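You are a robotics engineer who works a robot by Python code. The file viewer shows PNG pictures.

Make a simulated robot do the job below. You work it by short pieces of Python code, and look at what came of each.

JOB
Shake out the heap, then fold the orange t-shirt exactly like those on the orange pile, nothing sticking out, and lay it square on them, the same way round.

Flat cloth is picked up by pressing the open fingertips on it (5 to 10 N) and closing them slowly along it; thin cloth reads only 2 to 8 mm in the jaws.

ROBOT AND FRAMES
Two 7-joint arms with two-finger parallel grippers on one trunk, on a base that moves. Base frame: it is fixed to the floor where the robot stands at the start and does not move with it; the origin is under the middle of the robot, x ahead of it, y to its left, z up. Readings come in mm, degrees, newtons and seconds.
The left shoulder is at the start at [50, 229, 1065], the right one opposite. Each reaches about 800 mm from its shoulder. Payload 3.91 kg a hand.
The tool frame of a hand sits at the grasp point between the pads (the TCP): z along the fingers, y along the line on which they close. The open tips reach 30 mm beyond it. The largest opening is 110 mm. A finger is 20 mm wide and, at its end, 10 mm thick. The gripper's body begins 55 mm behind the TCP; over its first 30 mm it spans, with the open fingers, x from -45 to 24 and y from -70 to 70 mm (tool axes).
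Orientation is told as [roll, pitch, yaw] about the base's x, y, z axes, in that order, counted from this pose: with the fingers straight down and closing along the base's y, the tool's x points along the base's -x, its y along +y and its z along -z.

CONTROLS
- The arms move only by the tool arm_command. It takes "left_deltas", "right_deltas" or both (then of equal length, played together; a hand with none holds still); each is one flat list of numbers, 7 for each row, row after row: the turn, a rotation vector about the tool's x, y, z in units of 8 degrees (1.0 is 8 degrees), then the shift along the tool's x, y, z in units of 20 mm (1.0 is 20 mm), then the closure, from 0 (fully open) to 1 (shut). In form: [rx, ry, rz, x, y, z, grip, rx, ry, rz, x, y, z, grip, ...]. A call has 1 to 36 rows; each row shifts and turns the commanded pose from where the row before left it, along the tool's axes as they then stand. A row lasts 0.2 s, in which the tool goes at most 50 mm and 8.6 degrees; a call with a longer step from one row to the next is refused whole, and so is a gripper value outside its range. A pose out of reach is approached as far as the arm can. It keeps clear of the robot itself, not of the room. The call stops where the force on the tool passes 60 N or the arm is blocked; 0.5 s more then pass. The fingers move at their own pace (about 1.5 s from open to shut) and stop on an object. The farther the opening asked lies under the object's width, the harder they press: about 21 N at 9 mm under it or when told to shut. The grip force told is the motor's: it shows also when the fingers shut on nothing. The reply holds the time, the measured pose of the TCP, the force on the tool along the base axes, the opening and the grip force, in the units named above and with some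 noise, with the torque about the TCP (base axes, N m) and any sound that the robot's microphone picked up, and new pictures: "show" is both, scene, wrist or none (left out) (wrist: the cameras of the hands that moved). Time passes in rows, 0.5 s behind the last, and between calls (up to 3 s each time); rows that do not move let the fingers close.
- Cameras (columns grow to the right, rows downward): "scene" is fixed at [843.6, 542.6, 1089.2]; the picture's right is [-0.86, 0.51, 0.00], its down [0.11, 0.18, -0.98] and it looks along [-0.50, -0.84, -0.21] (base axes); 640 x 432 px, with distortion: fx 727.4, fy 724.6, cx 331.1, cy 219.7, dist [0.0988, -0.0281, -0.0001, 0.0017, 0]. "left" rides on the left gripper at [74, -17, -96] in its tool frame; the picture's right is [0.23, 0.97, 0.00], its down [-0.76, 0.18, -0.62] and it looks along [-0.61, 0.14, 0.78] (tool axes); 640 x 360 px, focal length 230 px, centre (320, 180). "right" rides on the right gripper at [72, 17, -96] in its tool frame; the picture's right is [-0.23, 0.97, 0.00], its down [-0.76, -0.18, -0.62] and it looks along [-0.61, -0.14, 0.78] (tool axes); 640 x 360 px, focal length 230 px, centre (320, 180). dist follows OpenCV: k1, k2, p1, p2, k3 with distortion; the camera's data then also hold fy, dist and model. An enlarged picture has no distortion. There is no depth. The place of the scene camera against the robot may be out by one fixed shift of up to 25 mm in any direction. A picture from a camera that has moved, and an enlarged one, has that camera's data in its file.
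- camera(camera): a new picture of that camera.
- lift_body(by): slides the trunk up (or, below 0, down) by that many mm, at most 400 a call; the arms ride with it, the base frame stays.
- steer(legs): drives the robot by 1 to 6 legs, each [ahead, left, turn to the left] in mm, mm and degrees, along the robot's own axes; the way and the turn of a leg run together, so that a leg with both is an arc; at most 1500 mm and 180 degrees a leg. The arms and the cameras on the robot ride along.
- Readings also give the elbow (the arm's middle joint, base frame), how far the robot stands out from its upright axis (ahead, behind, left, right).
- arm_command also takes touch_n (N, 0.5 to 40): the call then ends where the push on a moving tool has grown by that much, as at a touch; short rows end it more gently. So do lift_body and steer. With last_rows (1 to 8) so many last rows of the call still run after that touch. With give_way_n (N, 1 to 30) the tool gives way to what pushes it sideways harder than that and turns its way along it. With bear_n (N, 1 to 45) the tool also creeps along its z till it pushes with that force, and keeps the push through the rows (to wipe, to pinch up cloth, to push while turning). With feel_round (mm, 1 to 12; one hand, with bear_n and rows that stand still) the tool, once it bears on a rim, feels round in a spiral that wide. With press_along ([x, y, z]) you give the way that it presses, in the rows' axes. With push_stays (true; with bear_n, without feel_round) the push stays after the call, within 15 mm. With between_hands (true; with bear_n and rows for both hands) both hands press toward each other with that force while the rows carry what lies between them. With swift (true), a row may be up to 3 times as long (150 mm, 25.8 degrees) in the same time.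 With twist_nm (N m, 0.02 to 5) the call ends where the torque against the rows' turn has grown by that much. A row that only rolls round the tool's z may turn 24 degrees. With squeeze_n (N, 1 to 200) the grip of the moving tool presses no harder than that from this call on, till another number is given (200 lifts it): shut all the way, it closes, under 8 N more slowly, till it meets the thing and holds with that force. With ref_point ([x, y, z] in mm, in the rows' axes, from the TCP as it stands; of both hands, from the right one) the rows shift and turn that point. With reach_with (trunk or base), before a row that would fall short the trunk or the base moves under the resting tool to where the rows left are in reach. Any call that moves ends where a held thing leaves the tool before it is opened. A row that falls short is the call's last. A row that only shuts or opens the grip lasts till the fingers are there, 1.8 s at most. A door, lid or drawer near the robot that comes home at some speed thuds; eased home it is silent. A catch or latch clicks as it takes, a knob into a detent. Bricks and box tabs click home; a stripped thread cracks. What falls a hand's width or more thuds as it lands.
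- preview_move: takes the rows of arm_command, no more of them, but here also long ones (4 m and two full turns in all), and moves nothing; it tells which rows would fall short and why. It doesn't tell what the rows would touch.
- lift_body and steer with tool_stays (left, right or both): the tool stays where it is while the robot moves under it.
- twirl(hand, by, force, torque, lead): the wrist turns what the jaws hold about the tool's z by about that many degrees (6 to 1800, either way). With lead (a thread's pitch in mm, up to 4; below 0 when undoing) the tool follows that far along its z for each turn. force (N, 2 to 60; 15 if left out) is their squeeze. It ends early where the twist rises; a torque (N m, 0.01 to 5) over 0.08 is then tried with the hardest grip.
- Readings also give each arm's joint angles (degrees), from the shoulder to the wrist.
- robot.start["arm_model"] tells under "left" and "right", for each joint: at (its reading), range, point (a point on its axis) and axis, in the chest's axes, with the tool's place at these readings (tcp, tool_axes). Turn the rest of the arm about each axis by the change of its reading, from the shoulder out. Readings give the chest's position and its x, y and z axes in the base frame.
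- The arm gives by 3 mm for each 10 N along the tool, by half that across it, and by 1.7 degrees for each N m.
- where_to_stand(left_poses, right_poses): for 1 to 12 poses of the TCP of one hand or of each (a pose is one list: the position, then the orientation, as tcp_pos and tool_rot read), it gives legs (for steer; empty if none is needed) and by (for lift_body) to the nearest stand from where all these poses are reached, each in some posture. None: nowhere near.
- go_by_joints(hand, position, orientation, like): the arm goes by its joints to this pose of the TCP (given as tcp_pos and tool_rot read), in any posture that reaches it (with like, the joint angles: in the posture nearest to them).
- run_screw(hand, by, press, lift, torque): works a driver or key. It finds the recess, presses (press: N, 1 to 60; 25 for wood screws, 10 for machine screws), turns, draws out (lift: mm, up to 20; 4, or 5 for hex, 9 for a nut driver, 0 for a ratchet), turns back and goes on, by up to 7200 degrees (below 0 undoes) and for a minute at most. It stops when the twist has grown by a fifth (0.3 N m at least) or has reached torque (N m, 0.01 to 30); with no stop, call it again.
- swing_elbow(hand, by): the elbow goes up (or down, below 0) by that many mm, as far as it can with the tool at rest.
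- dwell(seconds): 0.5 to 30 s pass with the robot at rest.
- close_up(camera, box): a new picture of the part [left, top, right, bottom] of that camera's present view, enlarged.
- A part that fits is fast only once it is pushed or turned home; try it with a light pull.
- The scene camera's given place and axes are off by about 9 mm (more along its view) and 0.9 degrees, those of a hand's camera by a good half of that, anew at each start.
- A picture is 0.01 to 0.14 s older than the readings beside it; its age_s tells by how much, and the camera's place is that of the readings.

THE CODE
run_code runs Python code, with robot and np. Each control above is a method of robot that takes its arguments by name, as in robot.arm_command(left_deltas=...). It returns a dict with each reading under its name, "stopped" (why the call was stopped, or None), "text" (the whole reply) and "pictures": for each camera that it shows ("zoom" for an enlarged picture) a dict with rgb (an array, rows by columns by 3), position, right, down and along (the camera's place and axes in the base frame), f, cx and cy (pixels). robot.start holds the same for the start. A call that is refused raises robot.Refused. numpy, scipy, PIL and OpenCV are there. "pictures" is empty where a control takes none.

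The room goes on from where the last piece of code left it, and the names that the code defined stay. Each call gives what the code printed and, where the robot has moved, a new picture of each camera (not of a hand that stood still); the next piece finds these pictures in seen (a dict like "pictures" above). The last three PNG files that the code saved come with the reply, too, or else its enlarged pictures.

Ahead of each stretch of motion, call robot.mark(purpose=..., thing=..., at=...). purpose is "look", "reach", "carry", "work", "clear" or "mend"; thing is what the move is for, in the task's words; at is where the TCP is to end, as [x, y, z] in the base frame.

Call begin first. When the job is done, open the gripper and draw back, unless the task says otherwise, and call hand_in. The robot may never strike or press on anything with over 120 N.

Request:
begin()

```text
The code runs in /workdir/runs/start0.
clock: 0.0
left_tcp_pos: [534.5, 169.3, 1062.2]
left_tool_rot: [0.2, 0.4, 0.3]
left_wrist_force: [0.0, 0.0, 0.0]
left_moment: [0.0, 0.0, 0.0]
left_opening: 110.0
left_finger_force: 0.1
left_joint angles: [121.1, 26.0, -107.9, 69.4, -62.9, 97.3, -139.1]
left_elbow: [299.1, 347.9, 1208.0]
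right_tcp_pos: [309.6, -162.8, 1058.7]
right_tool_rot: [0.0, 0.1, -0.5]
right_wrist_force: [0.0, 0.0, 0.0]
right_moment: [0.0, 0.0, 0.0]
right_opening: 110.0
right_finger_force: 0.2
right_joint angles: [126.0, 48.4, -90.8, 123.3, -55.3, 98.2, -102.2]
right_elbow: [229.1, -447.0, 1194.9]
trunk travel left (down, up): [-285.0, 218.0]
robot x, y, heading: [-1.4, 0.8, 0.0]
stands out: [580.0, 300.0, 420.0, 500.0]
chest position: [0.0, 0.1, 1064.9]
chest axes: [[1.0, 0.0, 0.0], [0.0, 1.0, 0.0], [0.0, 0.0, 1.0]]
at 0 s; pictures: scene, right, left
```

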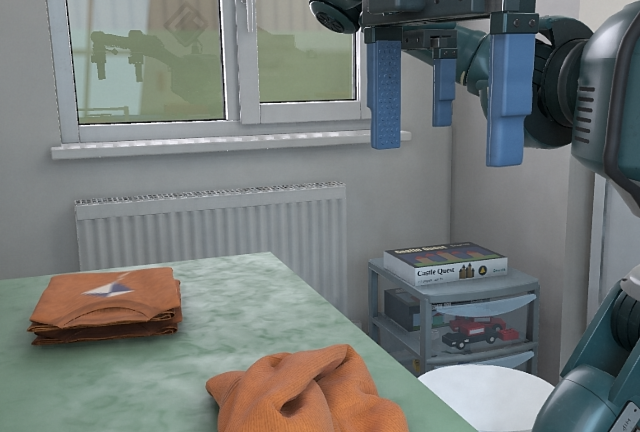

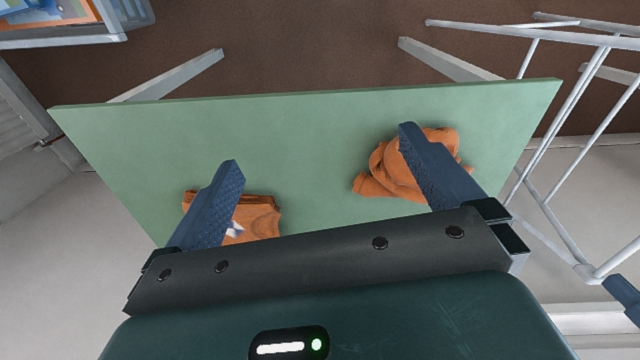

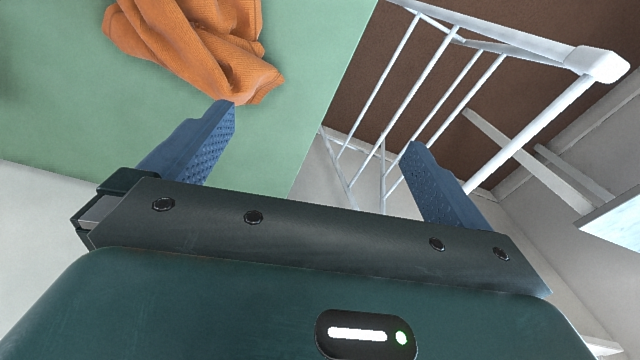

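```python
print(robot.start.keys())
for k,v in robot.start.items():
    if k not in ('pictures','text'): print(k, v)
for k,p in robot.start['pictures'].items():
    print(k,{a:(b if a!='rgb' else b.shape) for a,b in p.items()})
r=robot.close_up(camera='scene',box=[10,240,210,375])
r2=robot.close_up(camera='scene',box=[190,300,420,432])
print(r['text'])
```

```text
dict_keys(['stopped', 'text', 'clock', 'left_tcp_pos', 'left_tool_rot', 'left_wrist_force', 'left_moment', 'left_opening', 'left_finger_force', 'left_joint angles', 'left_elbow', 'right_tcp_pos', 'right_tool_rot', 'right_wrist_force', 'right_moment', 'right_opening', 'right_finger_force', 'right_joint angles', 'right_elbow', 'trunk travel left (down, up)', 'robot x, y, heading', 'stands out', 'chest position', 'chest axes', 'pictures', 'arm_model'])
stopped None
clock 0.0
left_tcp_pos [534.5, 169.3, 1062.2]
left_tool_rot [0.2, 0.4, 0.3]
left_wrist_force [0.0, 0.0, 0.0]
left_moment [0.0, 0.0, 0.0]
left_opening 110.0
left_finger_force 0.1
left_joint angles [121.1, 26.0, -107.9, 69.4, -62.9, 97.3, -139.1]
left_elbow [299.1, 347.9, 1208.0]
right_tcp_pos [309.6, -162.8, 1058.7]
right_tool_rot [0.0, 0.1, -0.5]
right_wrist_force [0.0, 0.0, 0.0]
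right_moment [0.0, 0.0, 0.0]
right_opening 110.0
right_finger_force 0.2
right_joint angles [126.0, 48.4, -90.8, 123.3, -55.3, 98.2, -102.2]
right_elbow [229.1, -447.0, 1194.9]
trunk travel left (down, up) [-285.0, 218.0]
robot x, y, heading [-1.4, 0.8, 0.0]
stands out [580.0, 300.0, 420.0, 500.0]
chest position [0.0, 0.1, 1064.9]
chest axes [[1.0, 0.0, 0.0], [0.0, 1.0, 0.0], [0.0, 0.0, 1.0]]
arm_model {'left': {'at': [121.05, 26.04, -107.89, 69.39, -62.89, 97.28, -139.07], 'range': [[-66.0, 170.0], [-23.0, 147.0], [-147.0, 147.0], [2.0, 144.0], [-164.0, 164.0], [-115.0, 115.0], [-172.0, 172.0]], 'point': [[50.0, 164.6, 0.0], [50.0, 229.0, 0.0], [121.6, 269.8, 43.1], [298.9, 348.0, 142.7], [382.1, 300.2, 163.1], [536.0, 168.5, 187.3], [535.6, 168.7, 132.3]], 'axis': [[0.0, -1.0, 0.0], [-0.5158, 0.0, 0.8567], [-0.7697, -0.4389, -0.4635], [0.3754, 0.276, -0.8848], [-0.7542, 0.6458, -0.1185], [0.6506, 0.7594, -0.002], [0.0077, -0.0039, 1.0]], 'slides': [False, False, False, False, False, False, False], 'tcp': [534.5, 169.2, -2.7], 'tool_axes': [[-1.0, -0.006, 0.0077], [-0.006, 1.0, 0.0039], [-0.0077, 0.0039, -1.0]]}, 'right': {'at': [126.04, 48.39, -90.85, 123.32, -55.33, 98.21, -102.15], 'range': [[-66.0, 170.0], [-23.0, 147.0], [-147.0, 147.0], [2.0, 144.0], [-164.0, 164.0], [-115.0, 115.0], [-172.0, 172.0]], 'point': [[50.0, -164.6, 0.0], [50.0, -229.0, 0.0], [99.9, -298.5, 36.3], [228.7, -447.5, 129.7], [265.3, -360.0, 154.6], [309.7, -163.0, 183.8], [309.6, -163.0, 128.8]], 'axis': [[0.0, -1.0, 0.0], [0.5884, 0.0, -0.8086], [0.537, -0.7476, 0.3908], [-0.5794, 0.0098, 0.815], [0.2174, 0.9656, 0.1429], [-0.9756, 0.2194, 0.0017], [-0.0016, 0.0006, -1.0]], 'slides': [False, False, False, False, False, False, False], 'tcp': [309.3, -162.9, -6.2], 'tool_axes': [[-1.0, 0.0091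, 0.0016], [0.0091, 1.0, 0.0006], [-0.0016, 0.0006, -1.0]]}}
scene {'position': array([ 843.6,  542.6, 1089.2]), 'right': array([-0.8616,  0.5075,  0.    ]), 'down': array([ 0.1051,  0.1784, -0.9783]), 'along': array([-0.4965, -0.8429, -0.2071]), 'f': 727.4, 'cx': 331.1, 'cy': 219.7, 'fy': 724.6, 'dist': array([ 0.0988, -0.0281, -0.0001,  0.0017,  0.    ]), 'model': 'radial', 'age_s': 0.079, 'rgb': (432, 640, 3)}
right {'position': array([ 238.1, -144.7, 1154.4]), 'right': array([2.350e-01, 9.719e-01, 5.000e-04]), 'down': array([ 0.7612, -0.1844,  0.6217]), 'along': array([ 0.6044, -0.1457, -0.7832]), 'f': 230.4, 'cx': 320.0, 'cy': 180.0, 'age_s': 0.085, 'rgb': (360, 640, 3)}
left {'position': array([ 460.6,  151.7, 1157.8]), 'right': array([-0.234 ,  0.9723,  0.006 ]), 'down': array([0.7652, 0.1803, 0.6181]), 'along': array([ 0.5998,  0.1492, -0.7861]), 'f': 230.4, 'cx': 320.0, 'cy': 180.0, 'age_s': 0.084, 'rgb': (360, 640, 3)}
3.23 times; it has an f, cx and cy of its own
at 0 s; pictures: 002_zoom.png, 003_zoom.png
```

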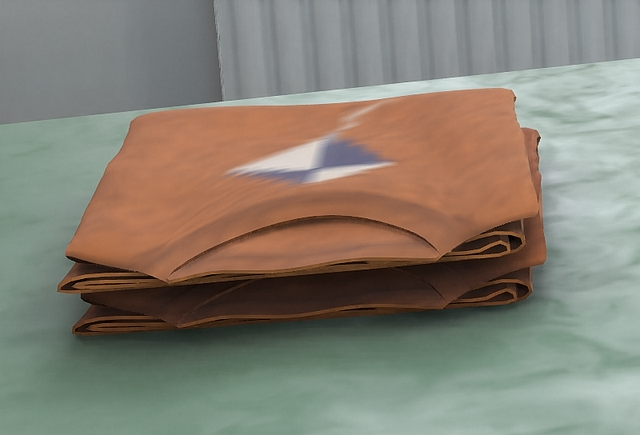

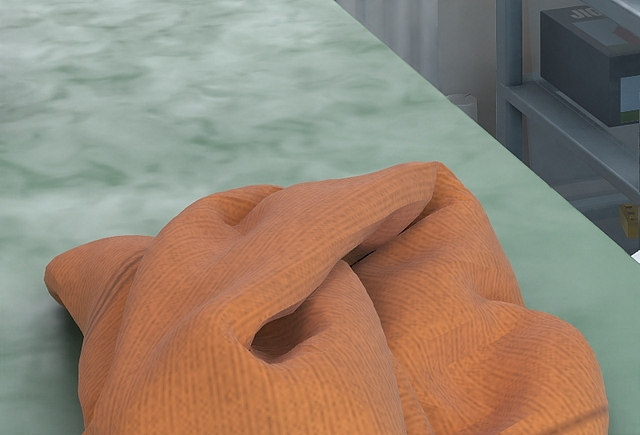

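```python
from PIL import Image
import cv2
def save(img,name,scale=1):
    im=Image.fromarray(np.asarray(img).astype(np.uint8))
    if scale!=1: im=im.resize((int(im.width*scale),int(im.height*scale)),Image.LANCZOS)
    im.save(name)
a=robot.close_up(camera='scene',box=[20,290,110,350])['pictures']['zoom']
b=robot.close_up(camera='scene',box=[110,265,210,345])['pictures']['zoom']
c=robot.close_up(camera='right',box=[170,170,300,260])['pictures']['zoom']
save(a['rgb'],'a.png',1.5);save(b['rgb'],'b.png',1.5);save(c['rgb'],'c.png',1.5)
```

```text
at 0 s; pictures: a.png, b.png, c.png
```

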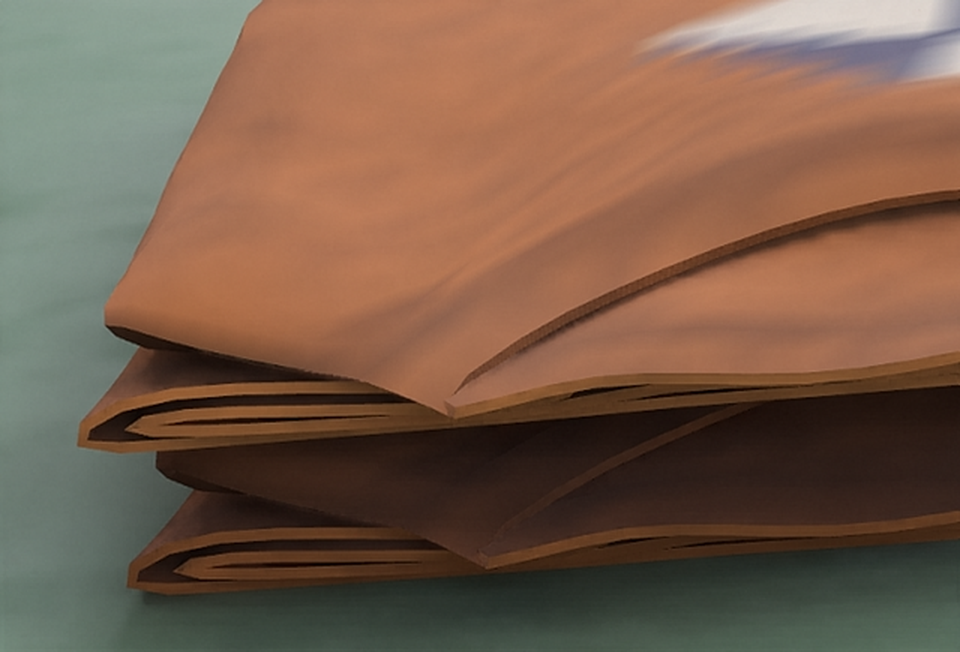

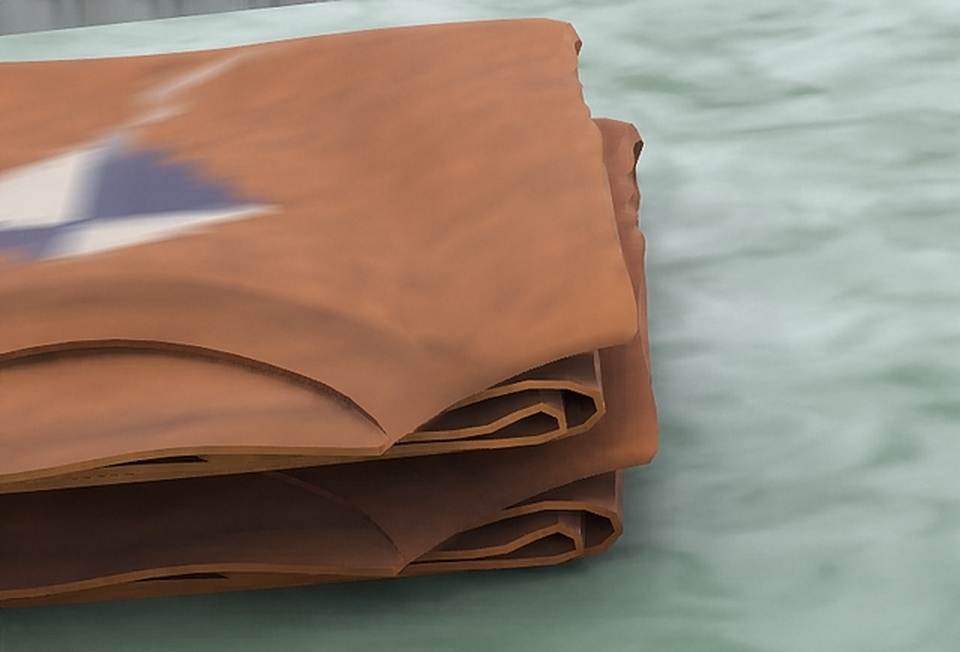

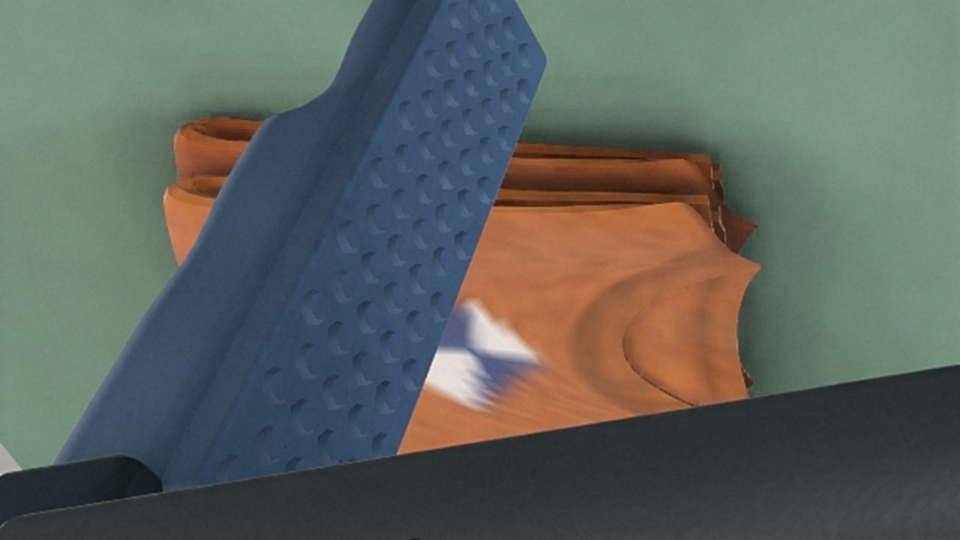

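```python
def ray(p,u,v):
    f=p['f']; fy=p.get('fy',f)
    if p.get('dist') is not None and np.any(np.array(p['dist'])!=0):
        K=np.array([[f,0,p['cx']],[0,fy,p['cy']],[0,0,1.]])
        xy=cv2.undistortPoints(np.array([[[u,v]]],float),K,np.array(p['dist'],float))[0,0]
    else: xy=((u-p['cx'])/f,(v-p['cy'])/fy)
    d=np.array(p['along'])+xy[0]*np.array(p['right'])+xy[1]*np.array(p['down'])
    return np.array(p['position'],float), d/np.linalg.norm(d)
def onz(p,u,v,z):
    o,d=ray(p,u,v); return o+d*(z-o[2])/d[2]
def tri(*obs):
    A=np.zeros((3,3));b=np.zeros(3);R=[]
    for p,u,v in obs:
        o,d=ray(p,u,v);M=np.eye(3)-np.outer(d,d);A+=M;b+=M@o;R.append((o,M))
    x=np.linalg.solve(A,b)
    return x.round(1),[round(float(np.linalg.norm(M@(x-o))),1) for o,M in R]
def proj(p,X):
    X=np.asarray(X,float); d=X-np.array(p['position'])
    z=d@np.array(p['along']); x=d@np.array(p['right'])/z; y=d@np.array(p['down'])/z
    if p.get('dist') is not None and np.any(np.array(p['dist'])!=0):
        k1,k2,p1,p2,k3=p['dist']; r2=x*x+y*y; s=1+k1*r2+k2*r2*r2
        x,y=x*s+2*p1*x*y+p2*(r2+2*x*x), y*s+p1*(r2+2*y*y)+2*p2*x*y
    return np.stack([p['cx']+p['f']*x,p['cy']+p.get('fy',p['f'])*y],-1)
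P0=robot.start['pictures'];S,R_,L_=P0['scene'],P0['right'],P0['left']
print('corner',tri((S,270,252),(R_,48,108)))
print('kite centre',tri((S,110,289),(R_,234,217+13)))
print(c['f'],c['cx'],c['cy'],c['rgb'].shape, b['rgb'].shape)
print('kite',tri((b,90/1.5,222/1.5),(c,470/1.5,350/1.5)))
print('collar pt',tri((b,388/1.5,447/1.5),(c,760/1.5,266/1.5)))
print('shoulder',tri((b,637/1.5,335/1.5),(c,682/1.5,203/1.5)))
print('fold',tri((b,565/1.5,22/1.5),(c,166/1.5,192/1.5)))
print('heap tip',tri((R_,353,188),(L_,103,28),(S,206,385)))
save(R_['rgb'],'a.png',2);save(L_['rgb'],'b.png',2)
```

```text
corner (array([ 273.6, -653.7,  749.2]), [2.2, 2.2])
kite centre (array([ 616.3, -449.1,  789.3]), [4.3, 4.3])
921.6 660.0 40.0 (360, 640, 3) (435, 640, 3)
kite (array([ 614.5, -451.2,  784.2]), [5.1, 5.1])
collar pt (array([ 601.2, -323.3,  779.8]), [4.0, 4.0])
shoulder (array([ 556.5, -336.8,  786.1]), [4.0, 4.0])
fold (array([ 507.4, -518.1,  786.6]), [3.2, 3.2])
heap tip (array([ 580.6, -152.6,  752.3]), [6.4, 13.1, 8.0])
at 0 s; pictures: a.png, b.png
```

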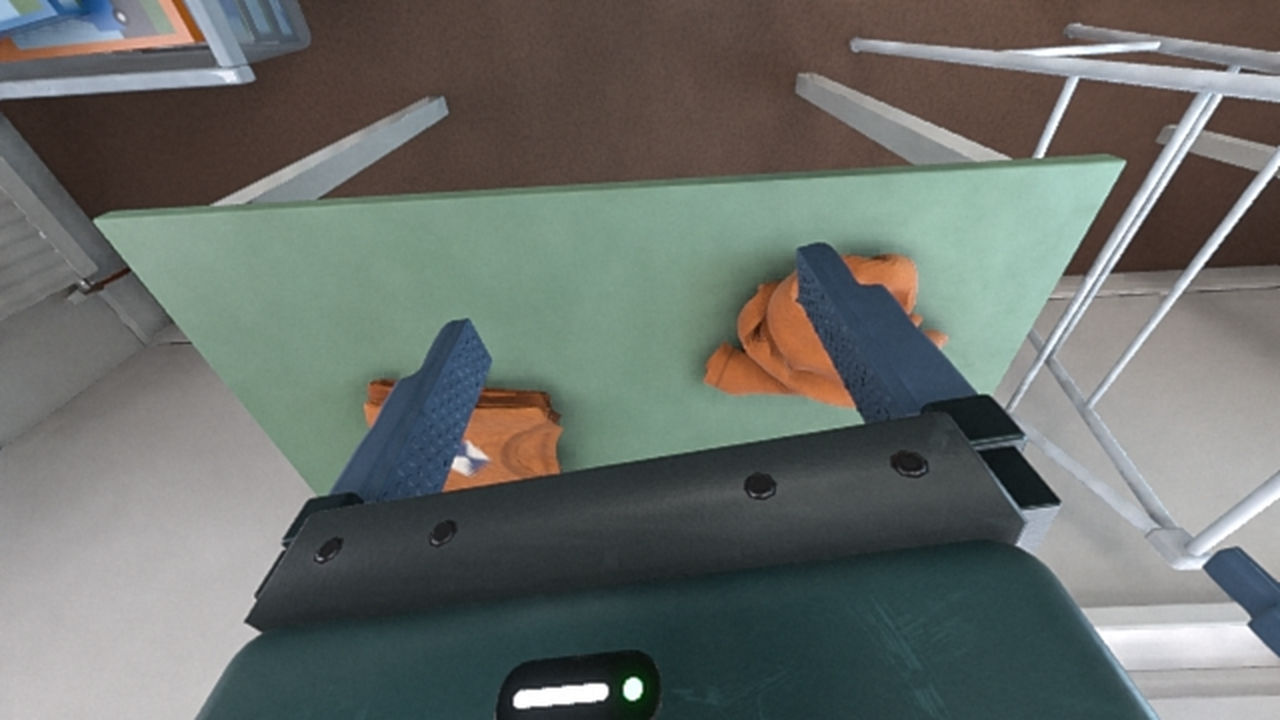

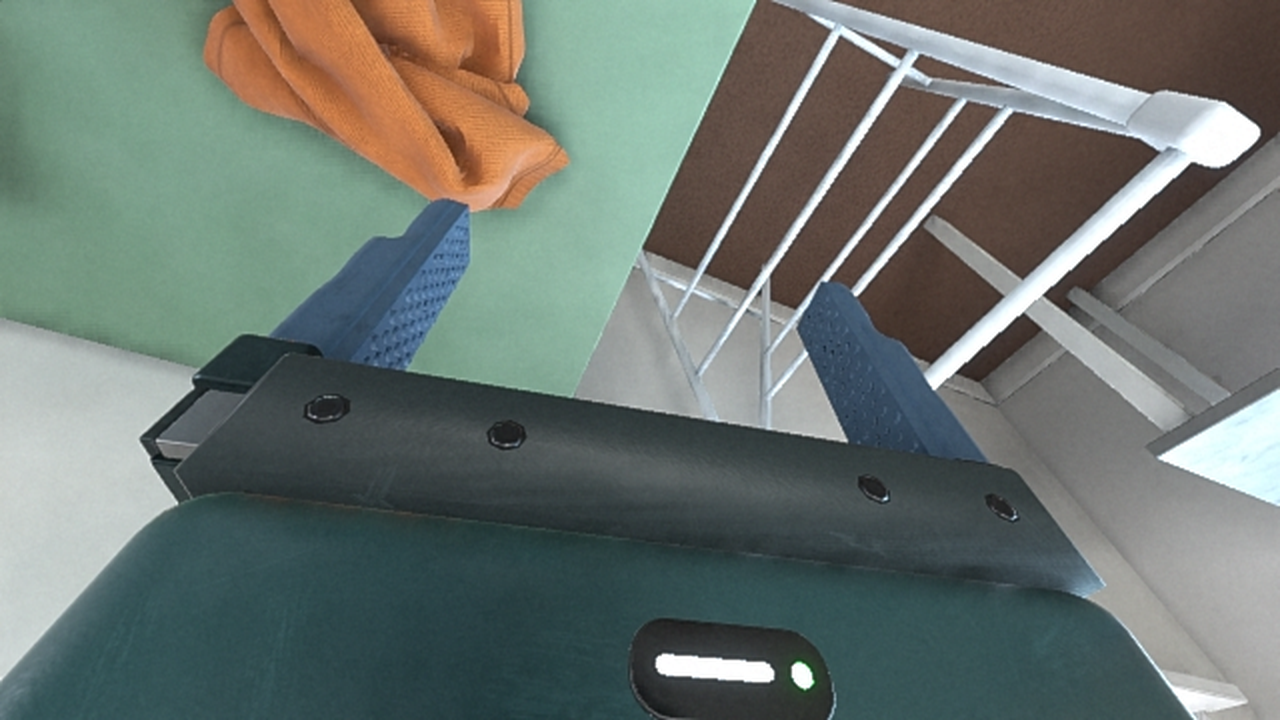

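```python
ZT=748
def ortho(p,z=None,xr=(200,1050),yr=(-750,400),s=1.0,grid=True):
    z=ZT if z is None else z
    xs=np.arange(xr[1],xr[0],-1/s); ys=np.arange(yr[1],yr[0],-1/s)
    X,Y=np.meshgrid(xs,ys,indexing='ij')
    Pw=np.stack([X,Y,np.full_like(X,z)],-1)
    uv=proj(p,Pw).astype(np.float32)
    zz=(Pw-np.array(p['position']))@np.array(p['along'])
    uv[zz<=1]=-1
    if p.get('dist') is not None and np.any(np.array(p['dist'])!=0):
        d=Pw-np.array(p['position']); rr=np.hypot(d@np.array(p['right']),d@np.array(p['down']))/np.maximum(zz,1e-3)
        uv[rr>0.8]=-1
    im=cv2.remap(np.ascontiguousarray(p['rgb']).astype(np.uint8),uv[...,0],uv[...,1],cv2.INTER_CUBIC)
    if grid:
        st=100 if s<1.5 else 50
        ov=im.copy()
        for x in range(int(np.ceil(xr[0]/st))*st,int(xr[1]),st):
            r=int(round((xr[1]-x)*s)); cv2.line(ov,(0,r),(im.shape[1],r),(255,255,255),1); cv2.putText(im,str(x),(2,r-2),0,0.45,(255,255,0),1);cv2.putText(ov,str(x),(2,r-2),0,0.45,(255,255,0),1)
        for y in range(int(np.ceil(yr[0]/st))*st,int(yr[1]),st):
            cc=int(round((yr[1]-y)*s)); cv2.line(ov,(cc,0),(cc,im.shape[0]),(255,255,255),1); cv2.putText(im,str(y),(cc+2,12),0,0.45,(255,255,0),1);cv2.putText(ov,str(y),(cc+2,12),0,0.45,(255,255,0),1)
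        im=cv2.addWeighted(im,0.7,ov,0.3,0)
    return im
save(ortho(R_),'a.png');save(ortho(L_),'b.png')
z=robot.close_up(camera='left',box=[90,0,300,118])['pictures']['zoom']; save(z['rgb'],'c.png',1.6); zL=z
for n,(p,u,v) in dict(nr=(R_,48,109),nl=(R_,563,81),fl=(L_,288,196),f1=(L_,0,159),l1=(L_,378,0)).items(): print(n,onz(p,u,v,ZT).round())
```

```text
nr [ 277. -660.  748.]
nl [441. 226. 748.]
fl [838. 166. 748.]
f1 [ 872. -435.  748.]
l1 [442. 234. 748.]
at 0 s; pictures: a.png, b.png, c.png
```

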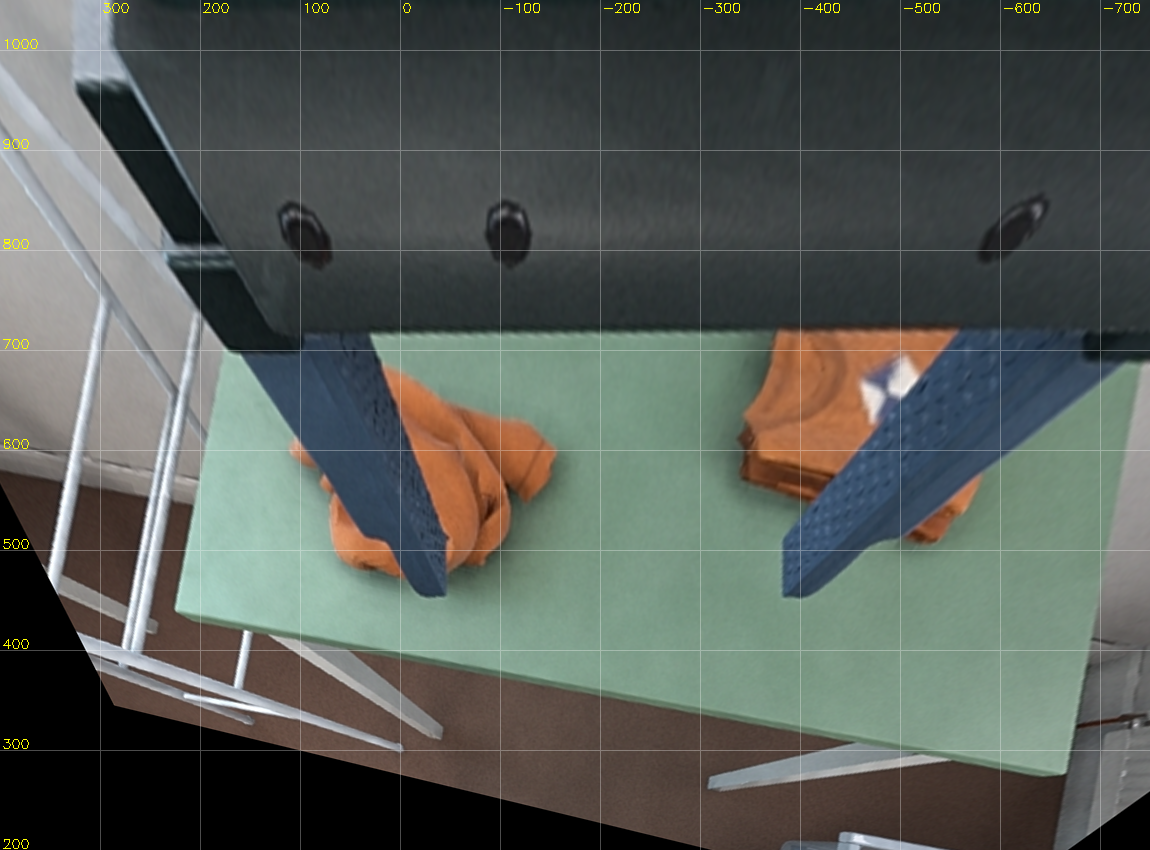

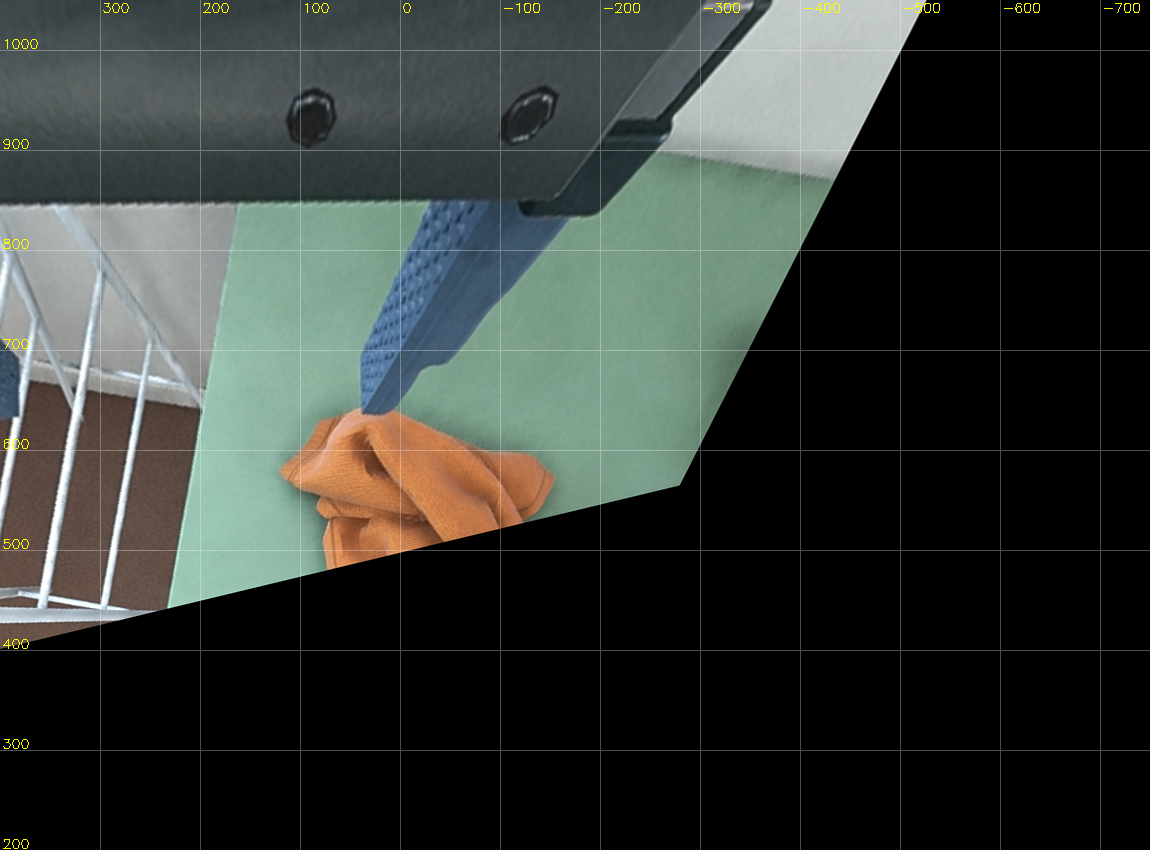

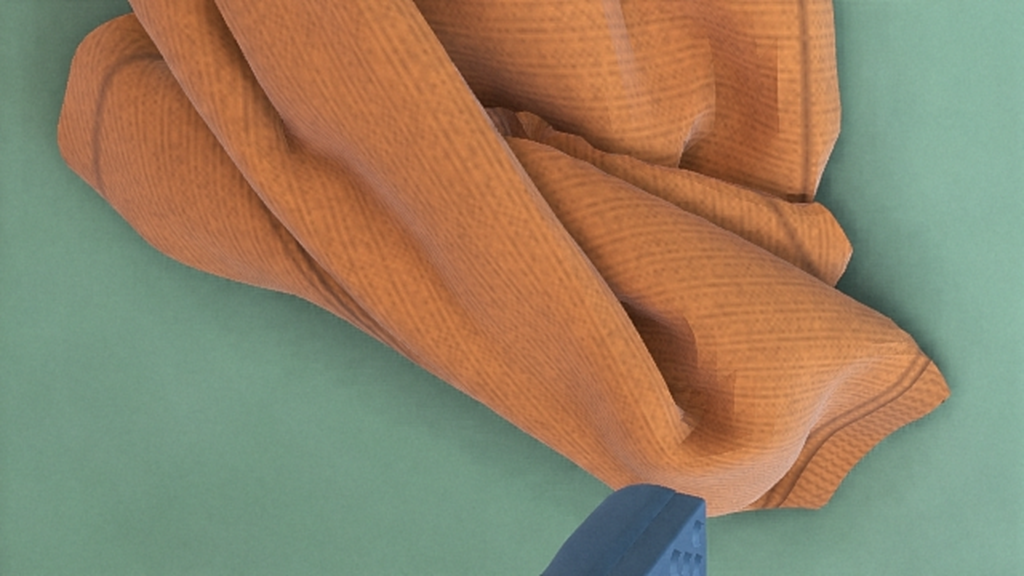

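```python
z1=robot.close_up(camera='left',box=[205,45,305,112])['pictures']['zoom']; save(z1['rgb'],'a.png',1.6)
z2=robot.close_up(camera='right',box=[340,110,490,215])['pictures']['zoom']; save(z2['rgb'],'b.png',1.6)
z3=robot.close_up(camera='left',box=[95,0,195,67])['pictures']['zoom']; save(z3['rgb'],'c.png',1.6)
print('rack joint',tri((R_,586,274),(L_,610,62)))
```

```text
rack joint (array([ 472.8,   93. , 1104.6]), [79.4, 79.4])
at 0 s; pictures: a.png, b.png, c.png
```

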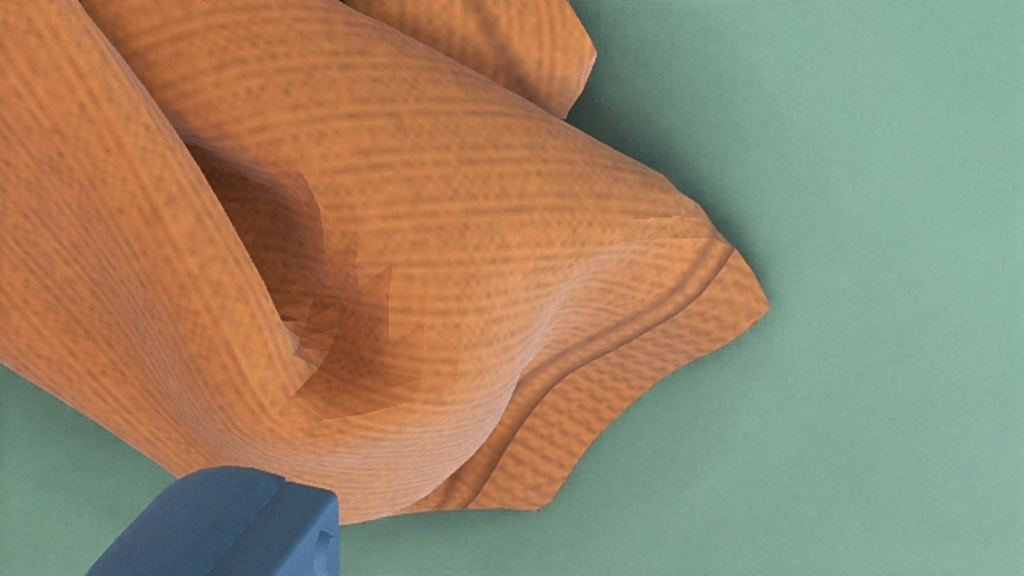

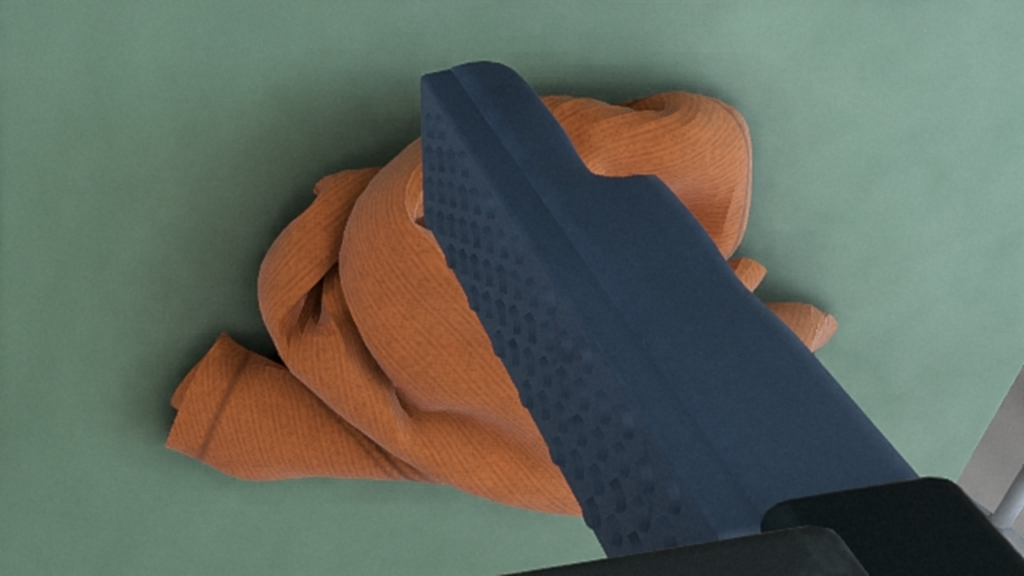

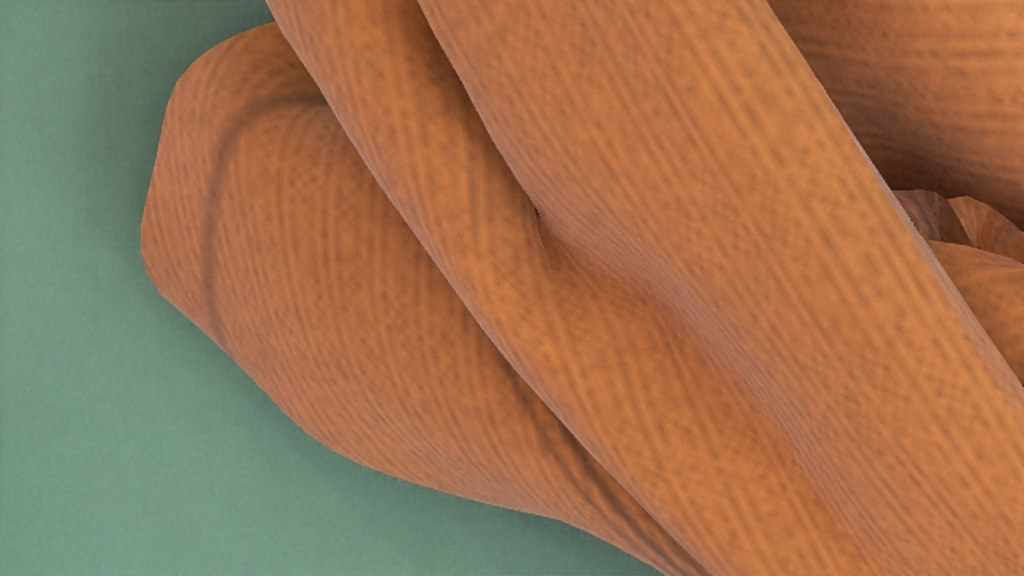

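```python
z4=robot.close_up(camera='scene',box=[20,300,125,355])['pictures']['zoom']; save(z4['rgb'],'a.png',2)
z5=robot.close_up(camera='scene',box=[85,295,190,350])['pictures']['zoom']; save(z5['rgb'],'b.png',2)
zp=robot.close_up(camera='scene',box=[10,240,210,375])['pictures']['zoom']
save(ortho(zp,z=786,xr=(450,800),yr=(-650,-250),s=2.5),'c.png')
```

```text
at 0 s; pictures: a.png, b.png, c.png
```

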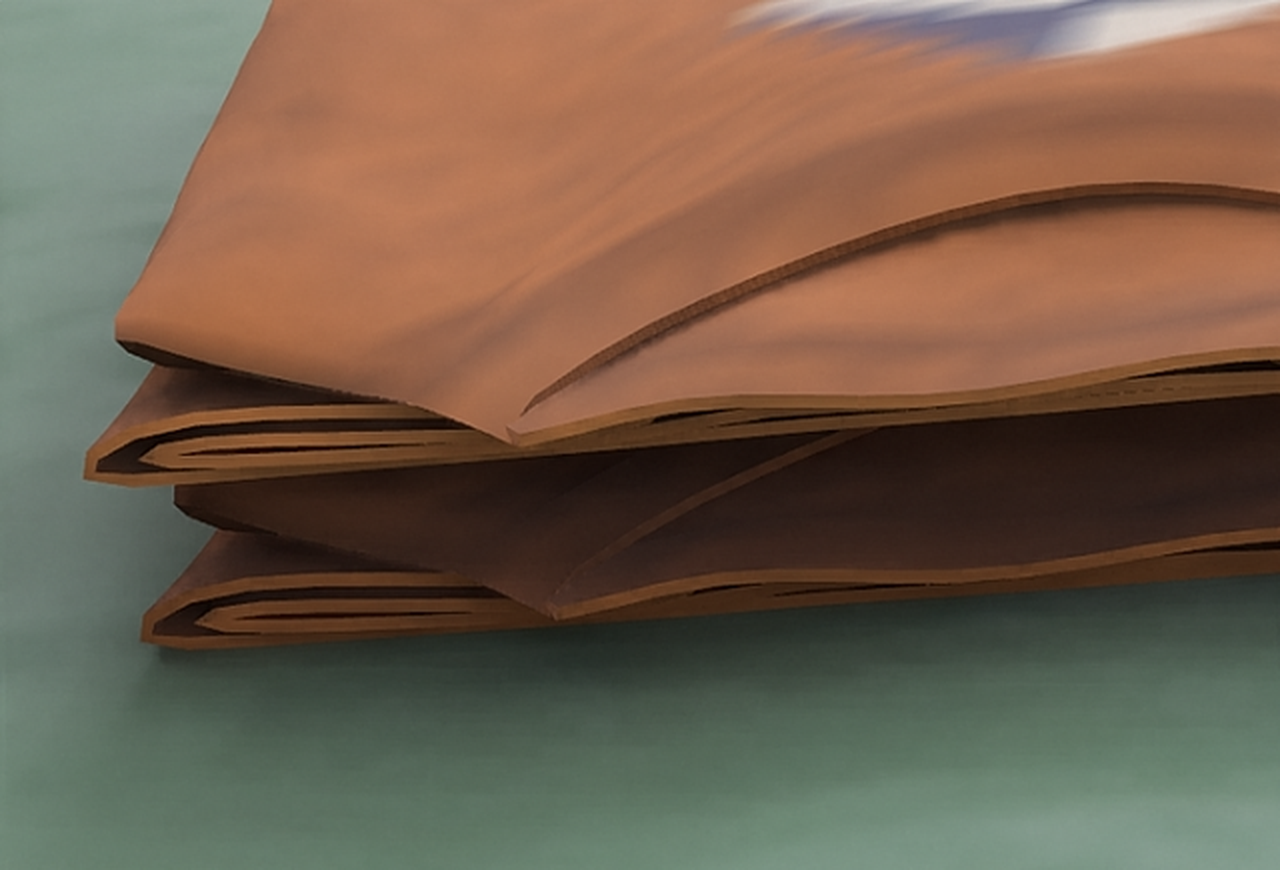

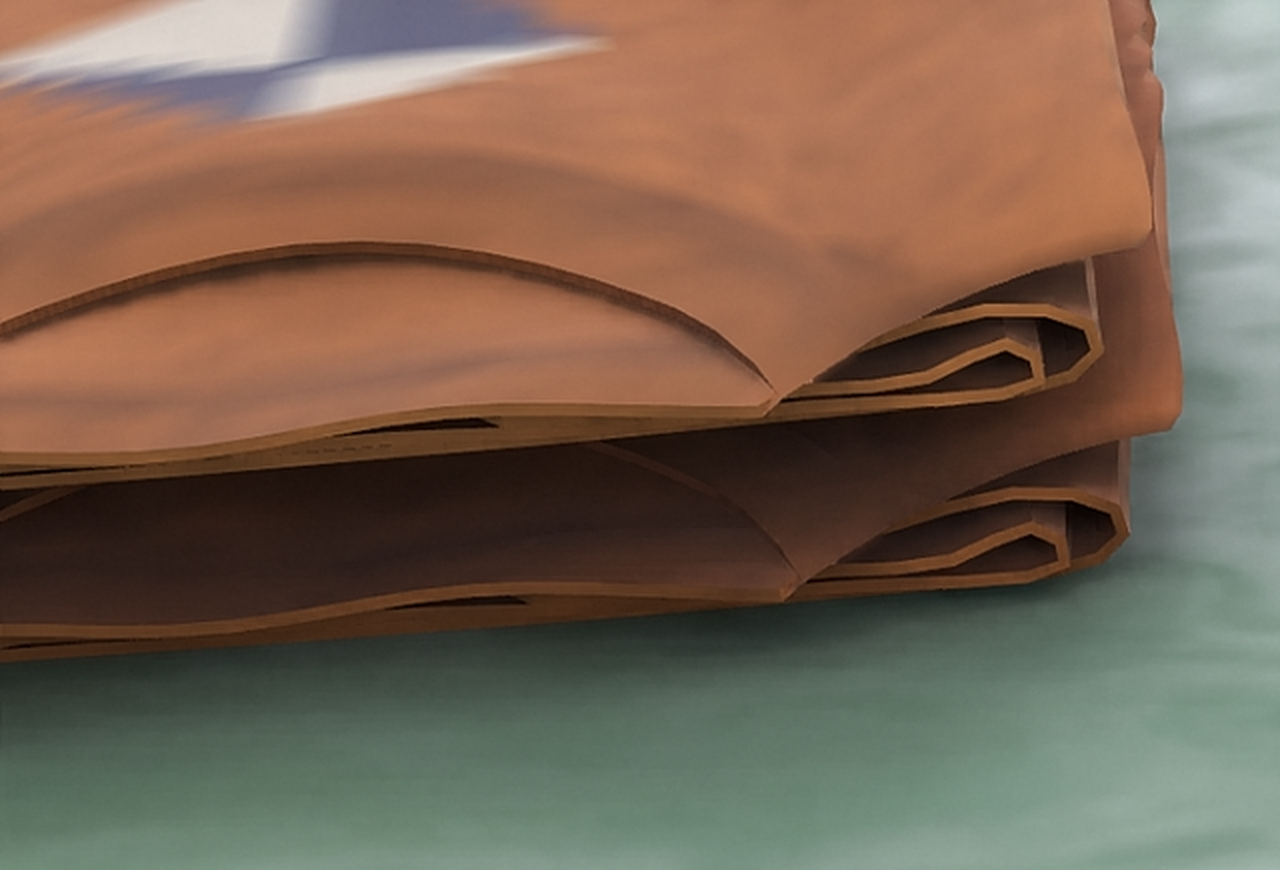

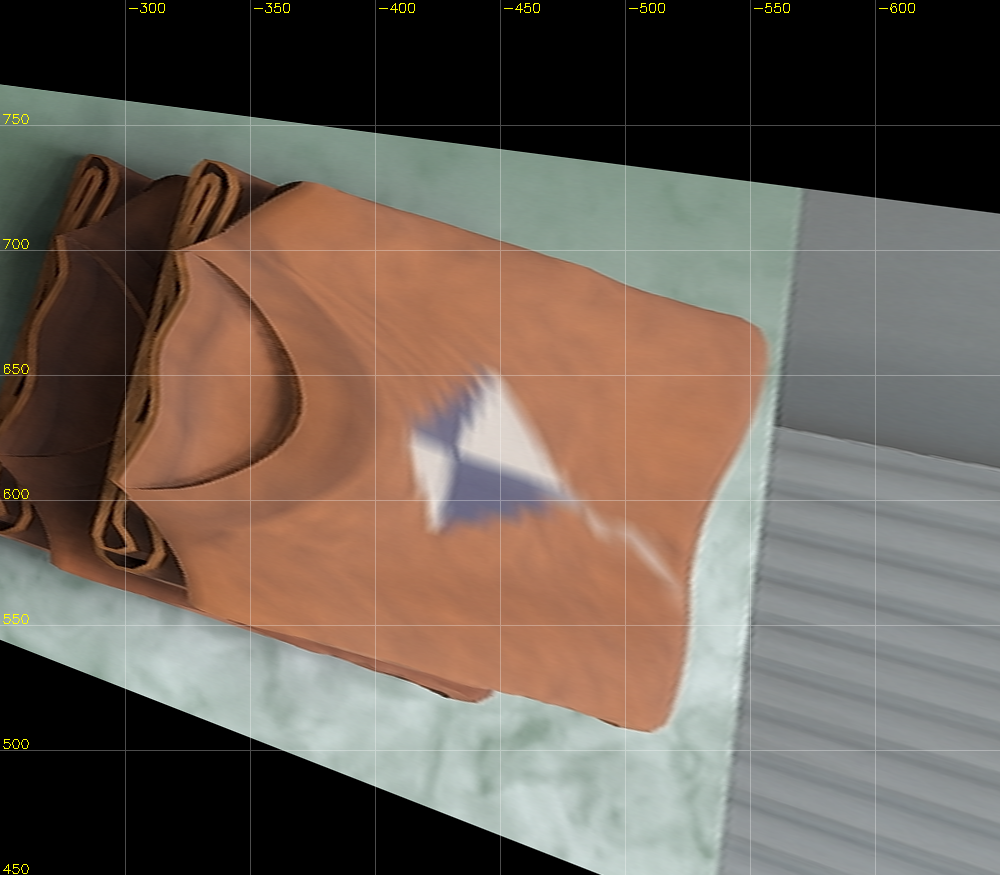

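```python
z6=robot.close_up(camera='scene',box=[360,243,640,432])['pictures']['zoom']; save(z6['rgb'],'a.png',1.6)
z7=robot.close_up(camera='scene',box=[60,0,380,140])['pictures']['zoom']; save(z7['rgb'],'b.png',1.6)
for n,(u,v) in dict(legR=(222,52),legL=(400,41),rackfoot=(427,23),rackfoot2=(535,16),drawer=(155,22)).items(): print(n,onz(R_,u,v,0).round())
for z in (300,450,600): print(z,[onz(S,u,v,z).round() for u,v in ((415,380),(490,365),(555,388))])
print('drawer corner', tri((S,430,297),(R_,126,40)), tri((S,368,262),(R_,126,40)))
```

```text
legR [ 322. -612.    0.]
legL [464. 157.   0.]
rackfoot [425. 268.   0.]
rackfoot2 [504. 696.   0.]
drawer [ 156. -827.    0.]
300 [array([-226., -851.,  300.]), array([-458., -829.,  300.]), array([-500., -644.,  300.])]
450 [array([ -23., -586.,  450.]), array([-210., -568.,  450.]), array([-244., -419.,  450.])]
600 [array([ 181., -321.,  600.]), array([  37., -307.,  600.]), array([  11., -193.,  600.])]
drawer corner (array([ 183.2, -373.7,  757.3]), [62.5, 62.5]) (array([ 216.1, -414.9,  779.1]), [5.8, 5.8])
at 0 s; pictures: a.png, b.png
```

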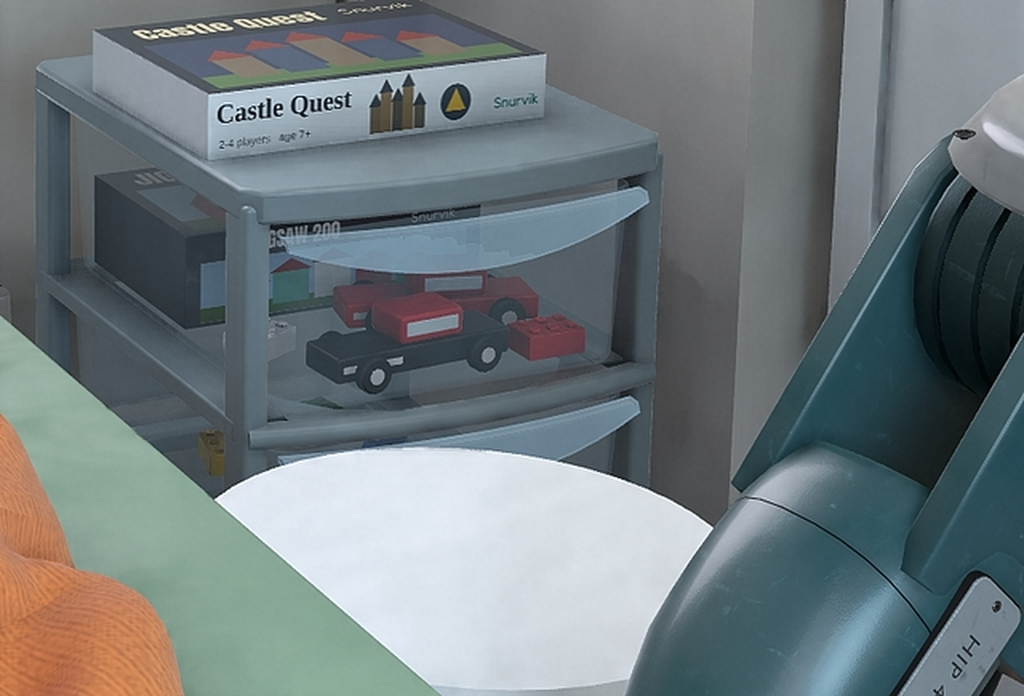

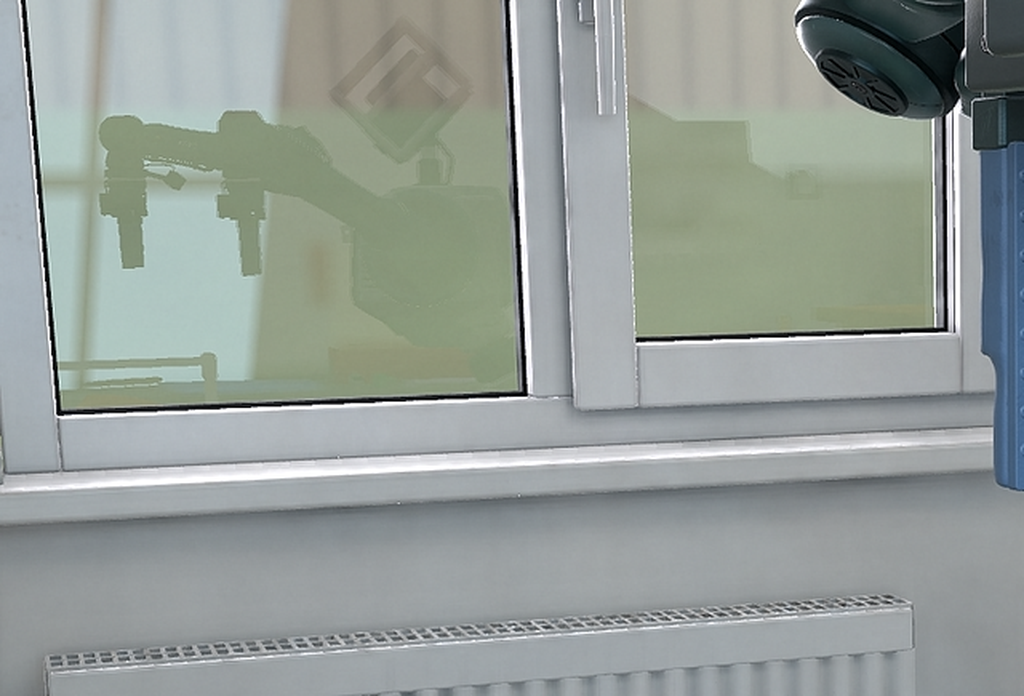

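```python
from scipy.spatial.transform import Rotation as Rot, Slerp
from scipy.interpolate import PchipInterpolator
R0=np.diag([-1.,1,-1])
def RM(rpy): return Rot.from_euler('xyz',rpy,degrees=True).as_matrix()@R0
def RPY(M): return Rot.from_matrix(M@R0).as_euler('xyz',degrees=True)
ST=dict(robot.start); GR={'left':0.,'right':0.}
def upd(r):
    for k,v in r.items():
        if k not in('pictures',): ST[k]=v
    return r
def pose(h): return np.array(ST[h+'_tcp_pos'],float),RM(ST[h+'_tool_rot'])
def g_of(mm): return float(np.clip(1-mm/110,0,1))
def asR(r): 
    r=np.asarray(r,float); return r if r.shape==(3,3) else RM(r)
def rows_from(h,poses,start=None):
    p,M=pose(h) if start is None else start
    out=[]
    for q,N,g in poses:
        rv=Rot.from_matrix(M.T@N).as_rotvec(degrees=True)/8; sh=M.T@(np.asarray(q,float)-p)/20
        out.append([*rv,*sh,g]); p,M=np.asarray(q,float),N
    return out
def path(h,wps,start=None,g0=None,ease=True):
    """wps: (row, pos, rot|None, grip|None); smooth curve through them, one pose a row"""
    p,M=pose(h) if start is None else start
    g=GR[h] if g0 is None else g0
    T=[0];Pp=[p];Ms=[M];Gs=[g]
    for t,q,r,gg in wps:
        T.append(t);Pp.append(Pp[-1] if q is None else np.array(q,float));Ms.append(Ms[-1] if r is None else asR(r));Gs.append(Gs[-1] if gg is None else gg)
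    T=np.array(T,float);n=int(T[-1])
    if ease:
        Te=np.r_[-1,T,n+1]; fp=PchipInterpolator(Te,np.array([Pp[0]]+Pp+[Pp[-1]]))
    else:
        fp=lambda t: np.array([np.interp(t,T,np.array(Pp)[:,i]) for i in range(3)])
    sl=Slerp(T,Rot.from_matrix(np.array(Ms)))
    return [(fp(t),sl(t).as_matrix(),float(np.interp(t,T,Gs))) for t in range(1,n+1)]
def flat(rows): return [float(round(x,5)) for r in rows for x in r]
def brief(r):
    s='t=%s stopped=%s'%(r.get('clock'),r.get('stopped'))
    for h in('left','right'):
        if h+'_tcp_pos' in r: s+='\n %s %s %s F%s open %s gf %s q%s'%(h,r[h+'_tcp_pos'],r[h+'_tool_rot'],r[h+'_wrist_force'],r[h+'_opening'],r[h+'_finger_force'],np.round(r[h+'_joint angles']).astype(int).tolist())
    extra=[l for l in r['text'].split('\n') if not l.startswith(('left_','right_','clock','trunk','robot x','stands','chest','at '))]
    print(s); 
    if extra: print(' |'.join(extra))
def play(L=None,R=None,prev=False,**kw):
    a={}
    if L is not None: a['left_deltas']=flat(rows_from('left',L))
    if R is not None: a['right_deltas']=flat(rows_from('right',R))
    if prev:
        for k,v in a.items():
            v=np.array(v).reshape(-1,7); print(k,len(v),'max step',(np.linalg.norm(v[:,3:6],axis=1).max()*20).round(1),(np.linalg.norm(v[:,:3],axis=1).max()*8).round(1))
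        r=robot.preview_move(**a); print(r['text']); return r
    r=upd(robot.arm_command(**a,**kw))
    if L is not None: GR['left']=L[-1][2]
    if R is not None: GR['right']=R[-1][2]
    brief(r); return r
def go(L=None,R=None,prev=False,ease=True,**kw):
    return play(path('left',L,ease=ease) if L else None,path('right',R,ease=ease) if R else None,prev=prev,**kw)
r=go(L=[(11,(520,110,960),(0,0,0),g_of(60))],R=[(11,(450,-130,1010),(0,0,-88),g_of(60))],prev=True)
print(r.keys())
```

```text
left_deltas 11 max step 16.2 0.0
right_deltas 11 max step 20.7 8.0
every row is in reach
dict_keys(['stopped', 'text', 'every row is in reach', 'pictures'])
at 0 s; pictures: scene
```

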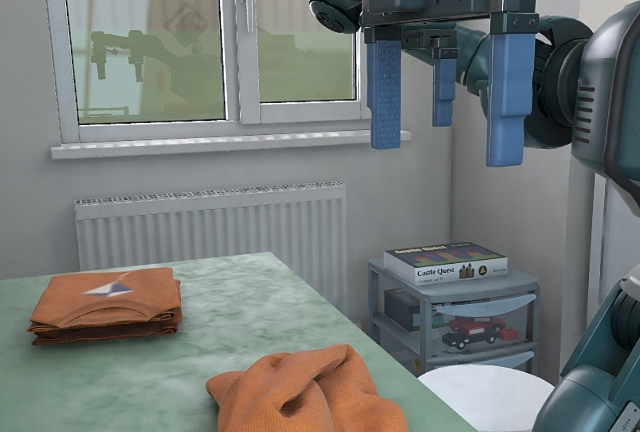

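```python
robot.mark(purpose='reach',thing='orange t-shirt in the heap',at=[565,90,780])
r=go(L=[(11,(520,95,980),(0,0,0),0)],R=[(11,(450,-130,1010),(0,0,-88),0)])
```

```text
t=2.7 stopped=None
 left [520.2, 94.2, 979.5] [0.1, 0.0, -0.2] F[0.2, 0.0, 0.0] open 110.0 gf 0.0 q[114, 21, -108, 78, -66, 86, -128]
 right [450.1, -130.1, 1010.0] [0.1, 0.3, -88.1] F[0.2, 0.1, 0.1] open 110.0 gf 0.0 q[123, 32, -109, 97, -62, 86, -33]
left joints allow a turn about the tool's z of: [40.0, -310.0] |right joints allow a turn about the tool's z of: [220.0, -140.0]
at 3 s; pictures: scene, right, left
```

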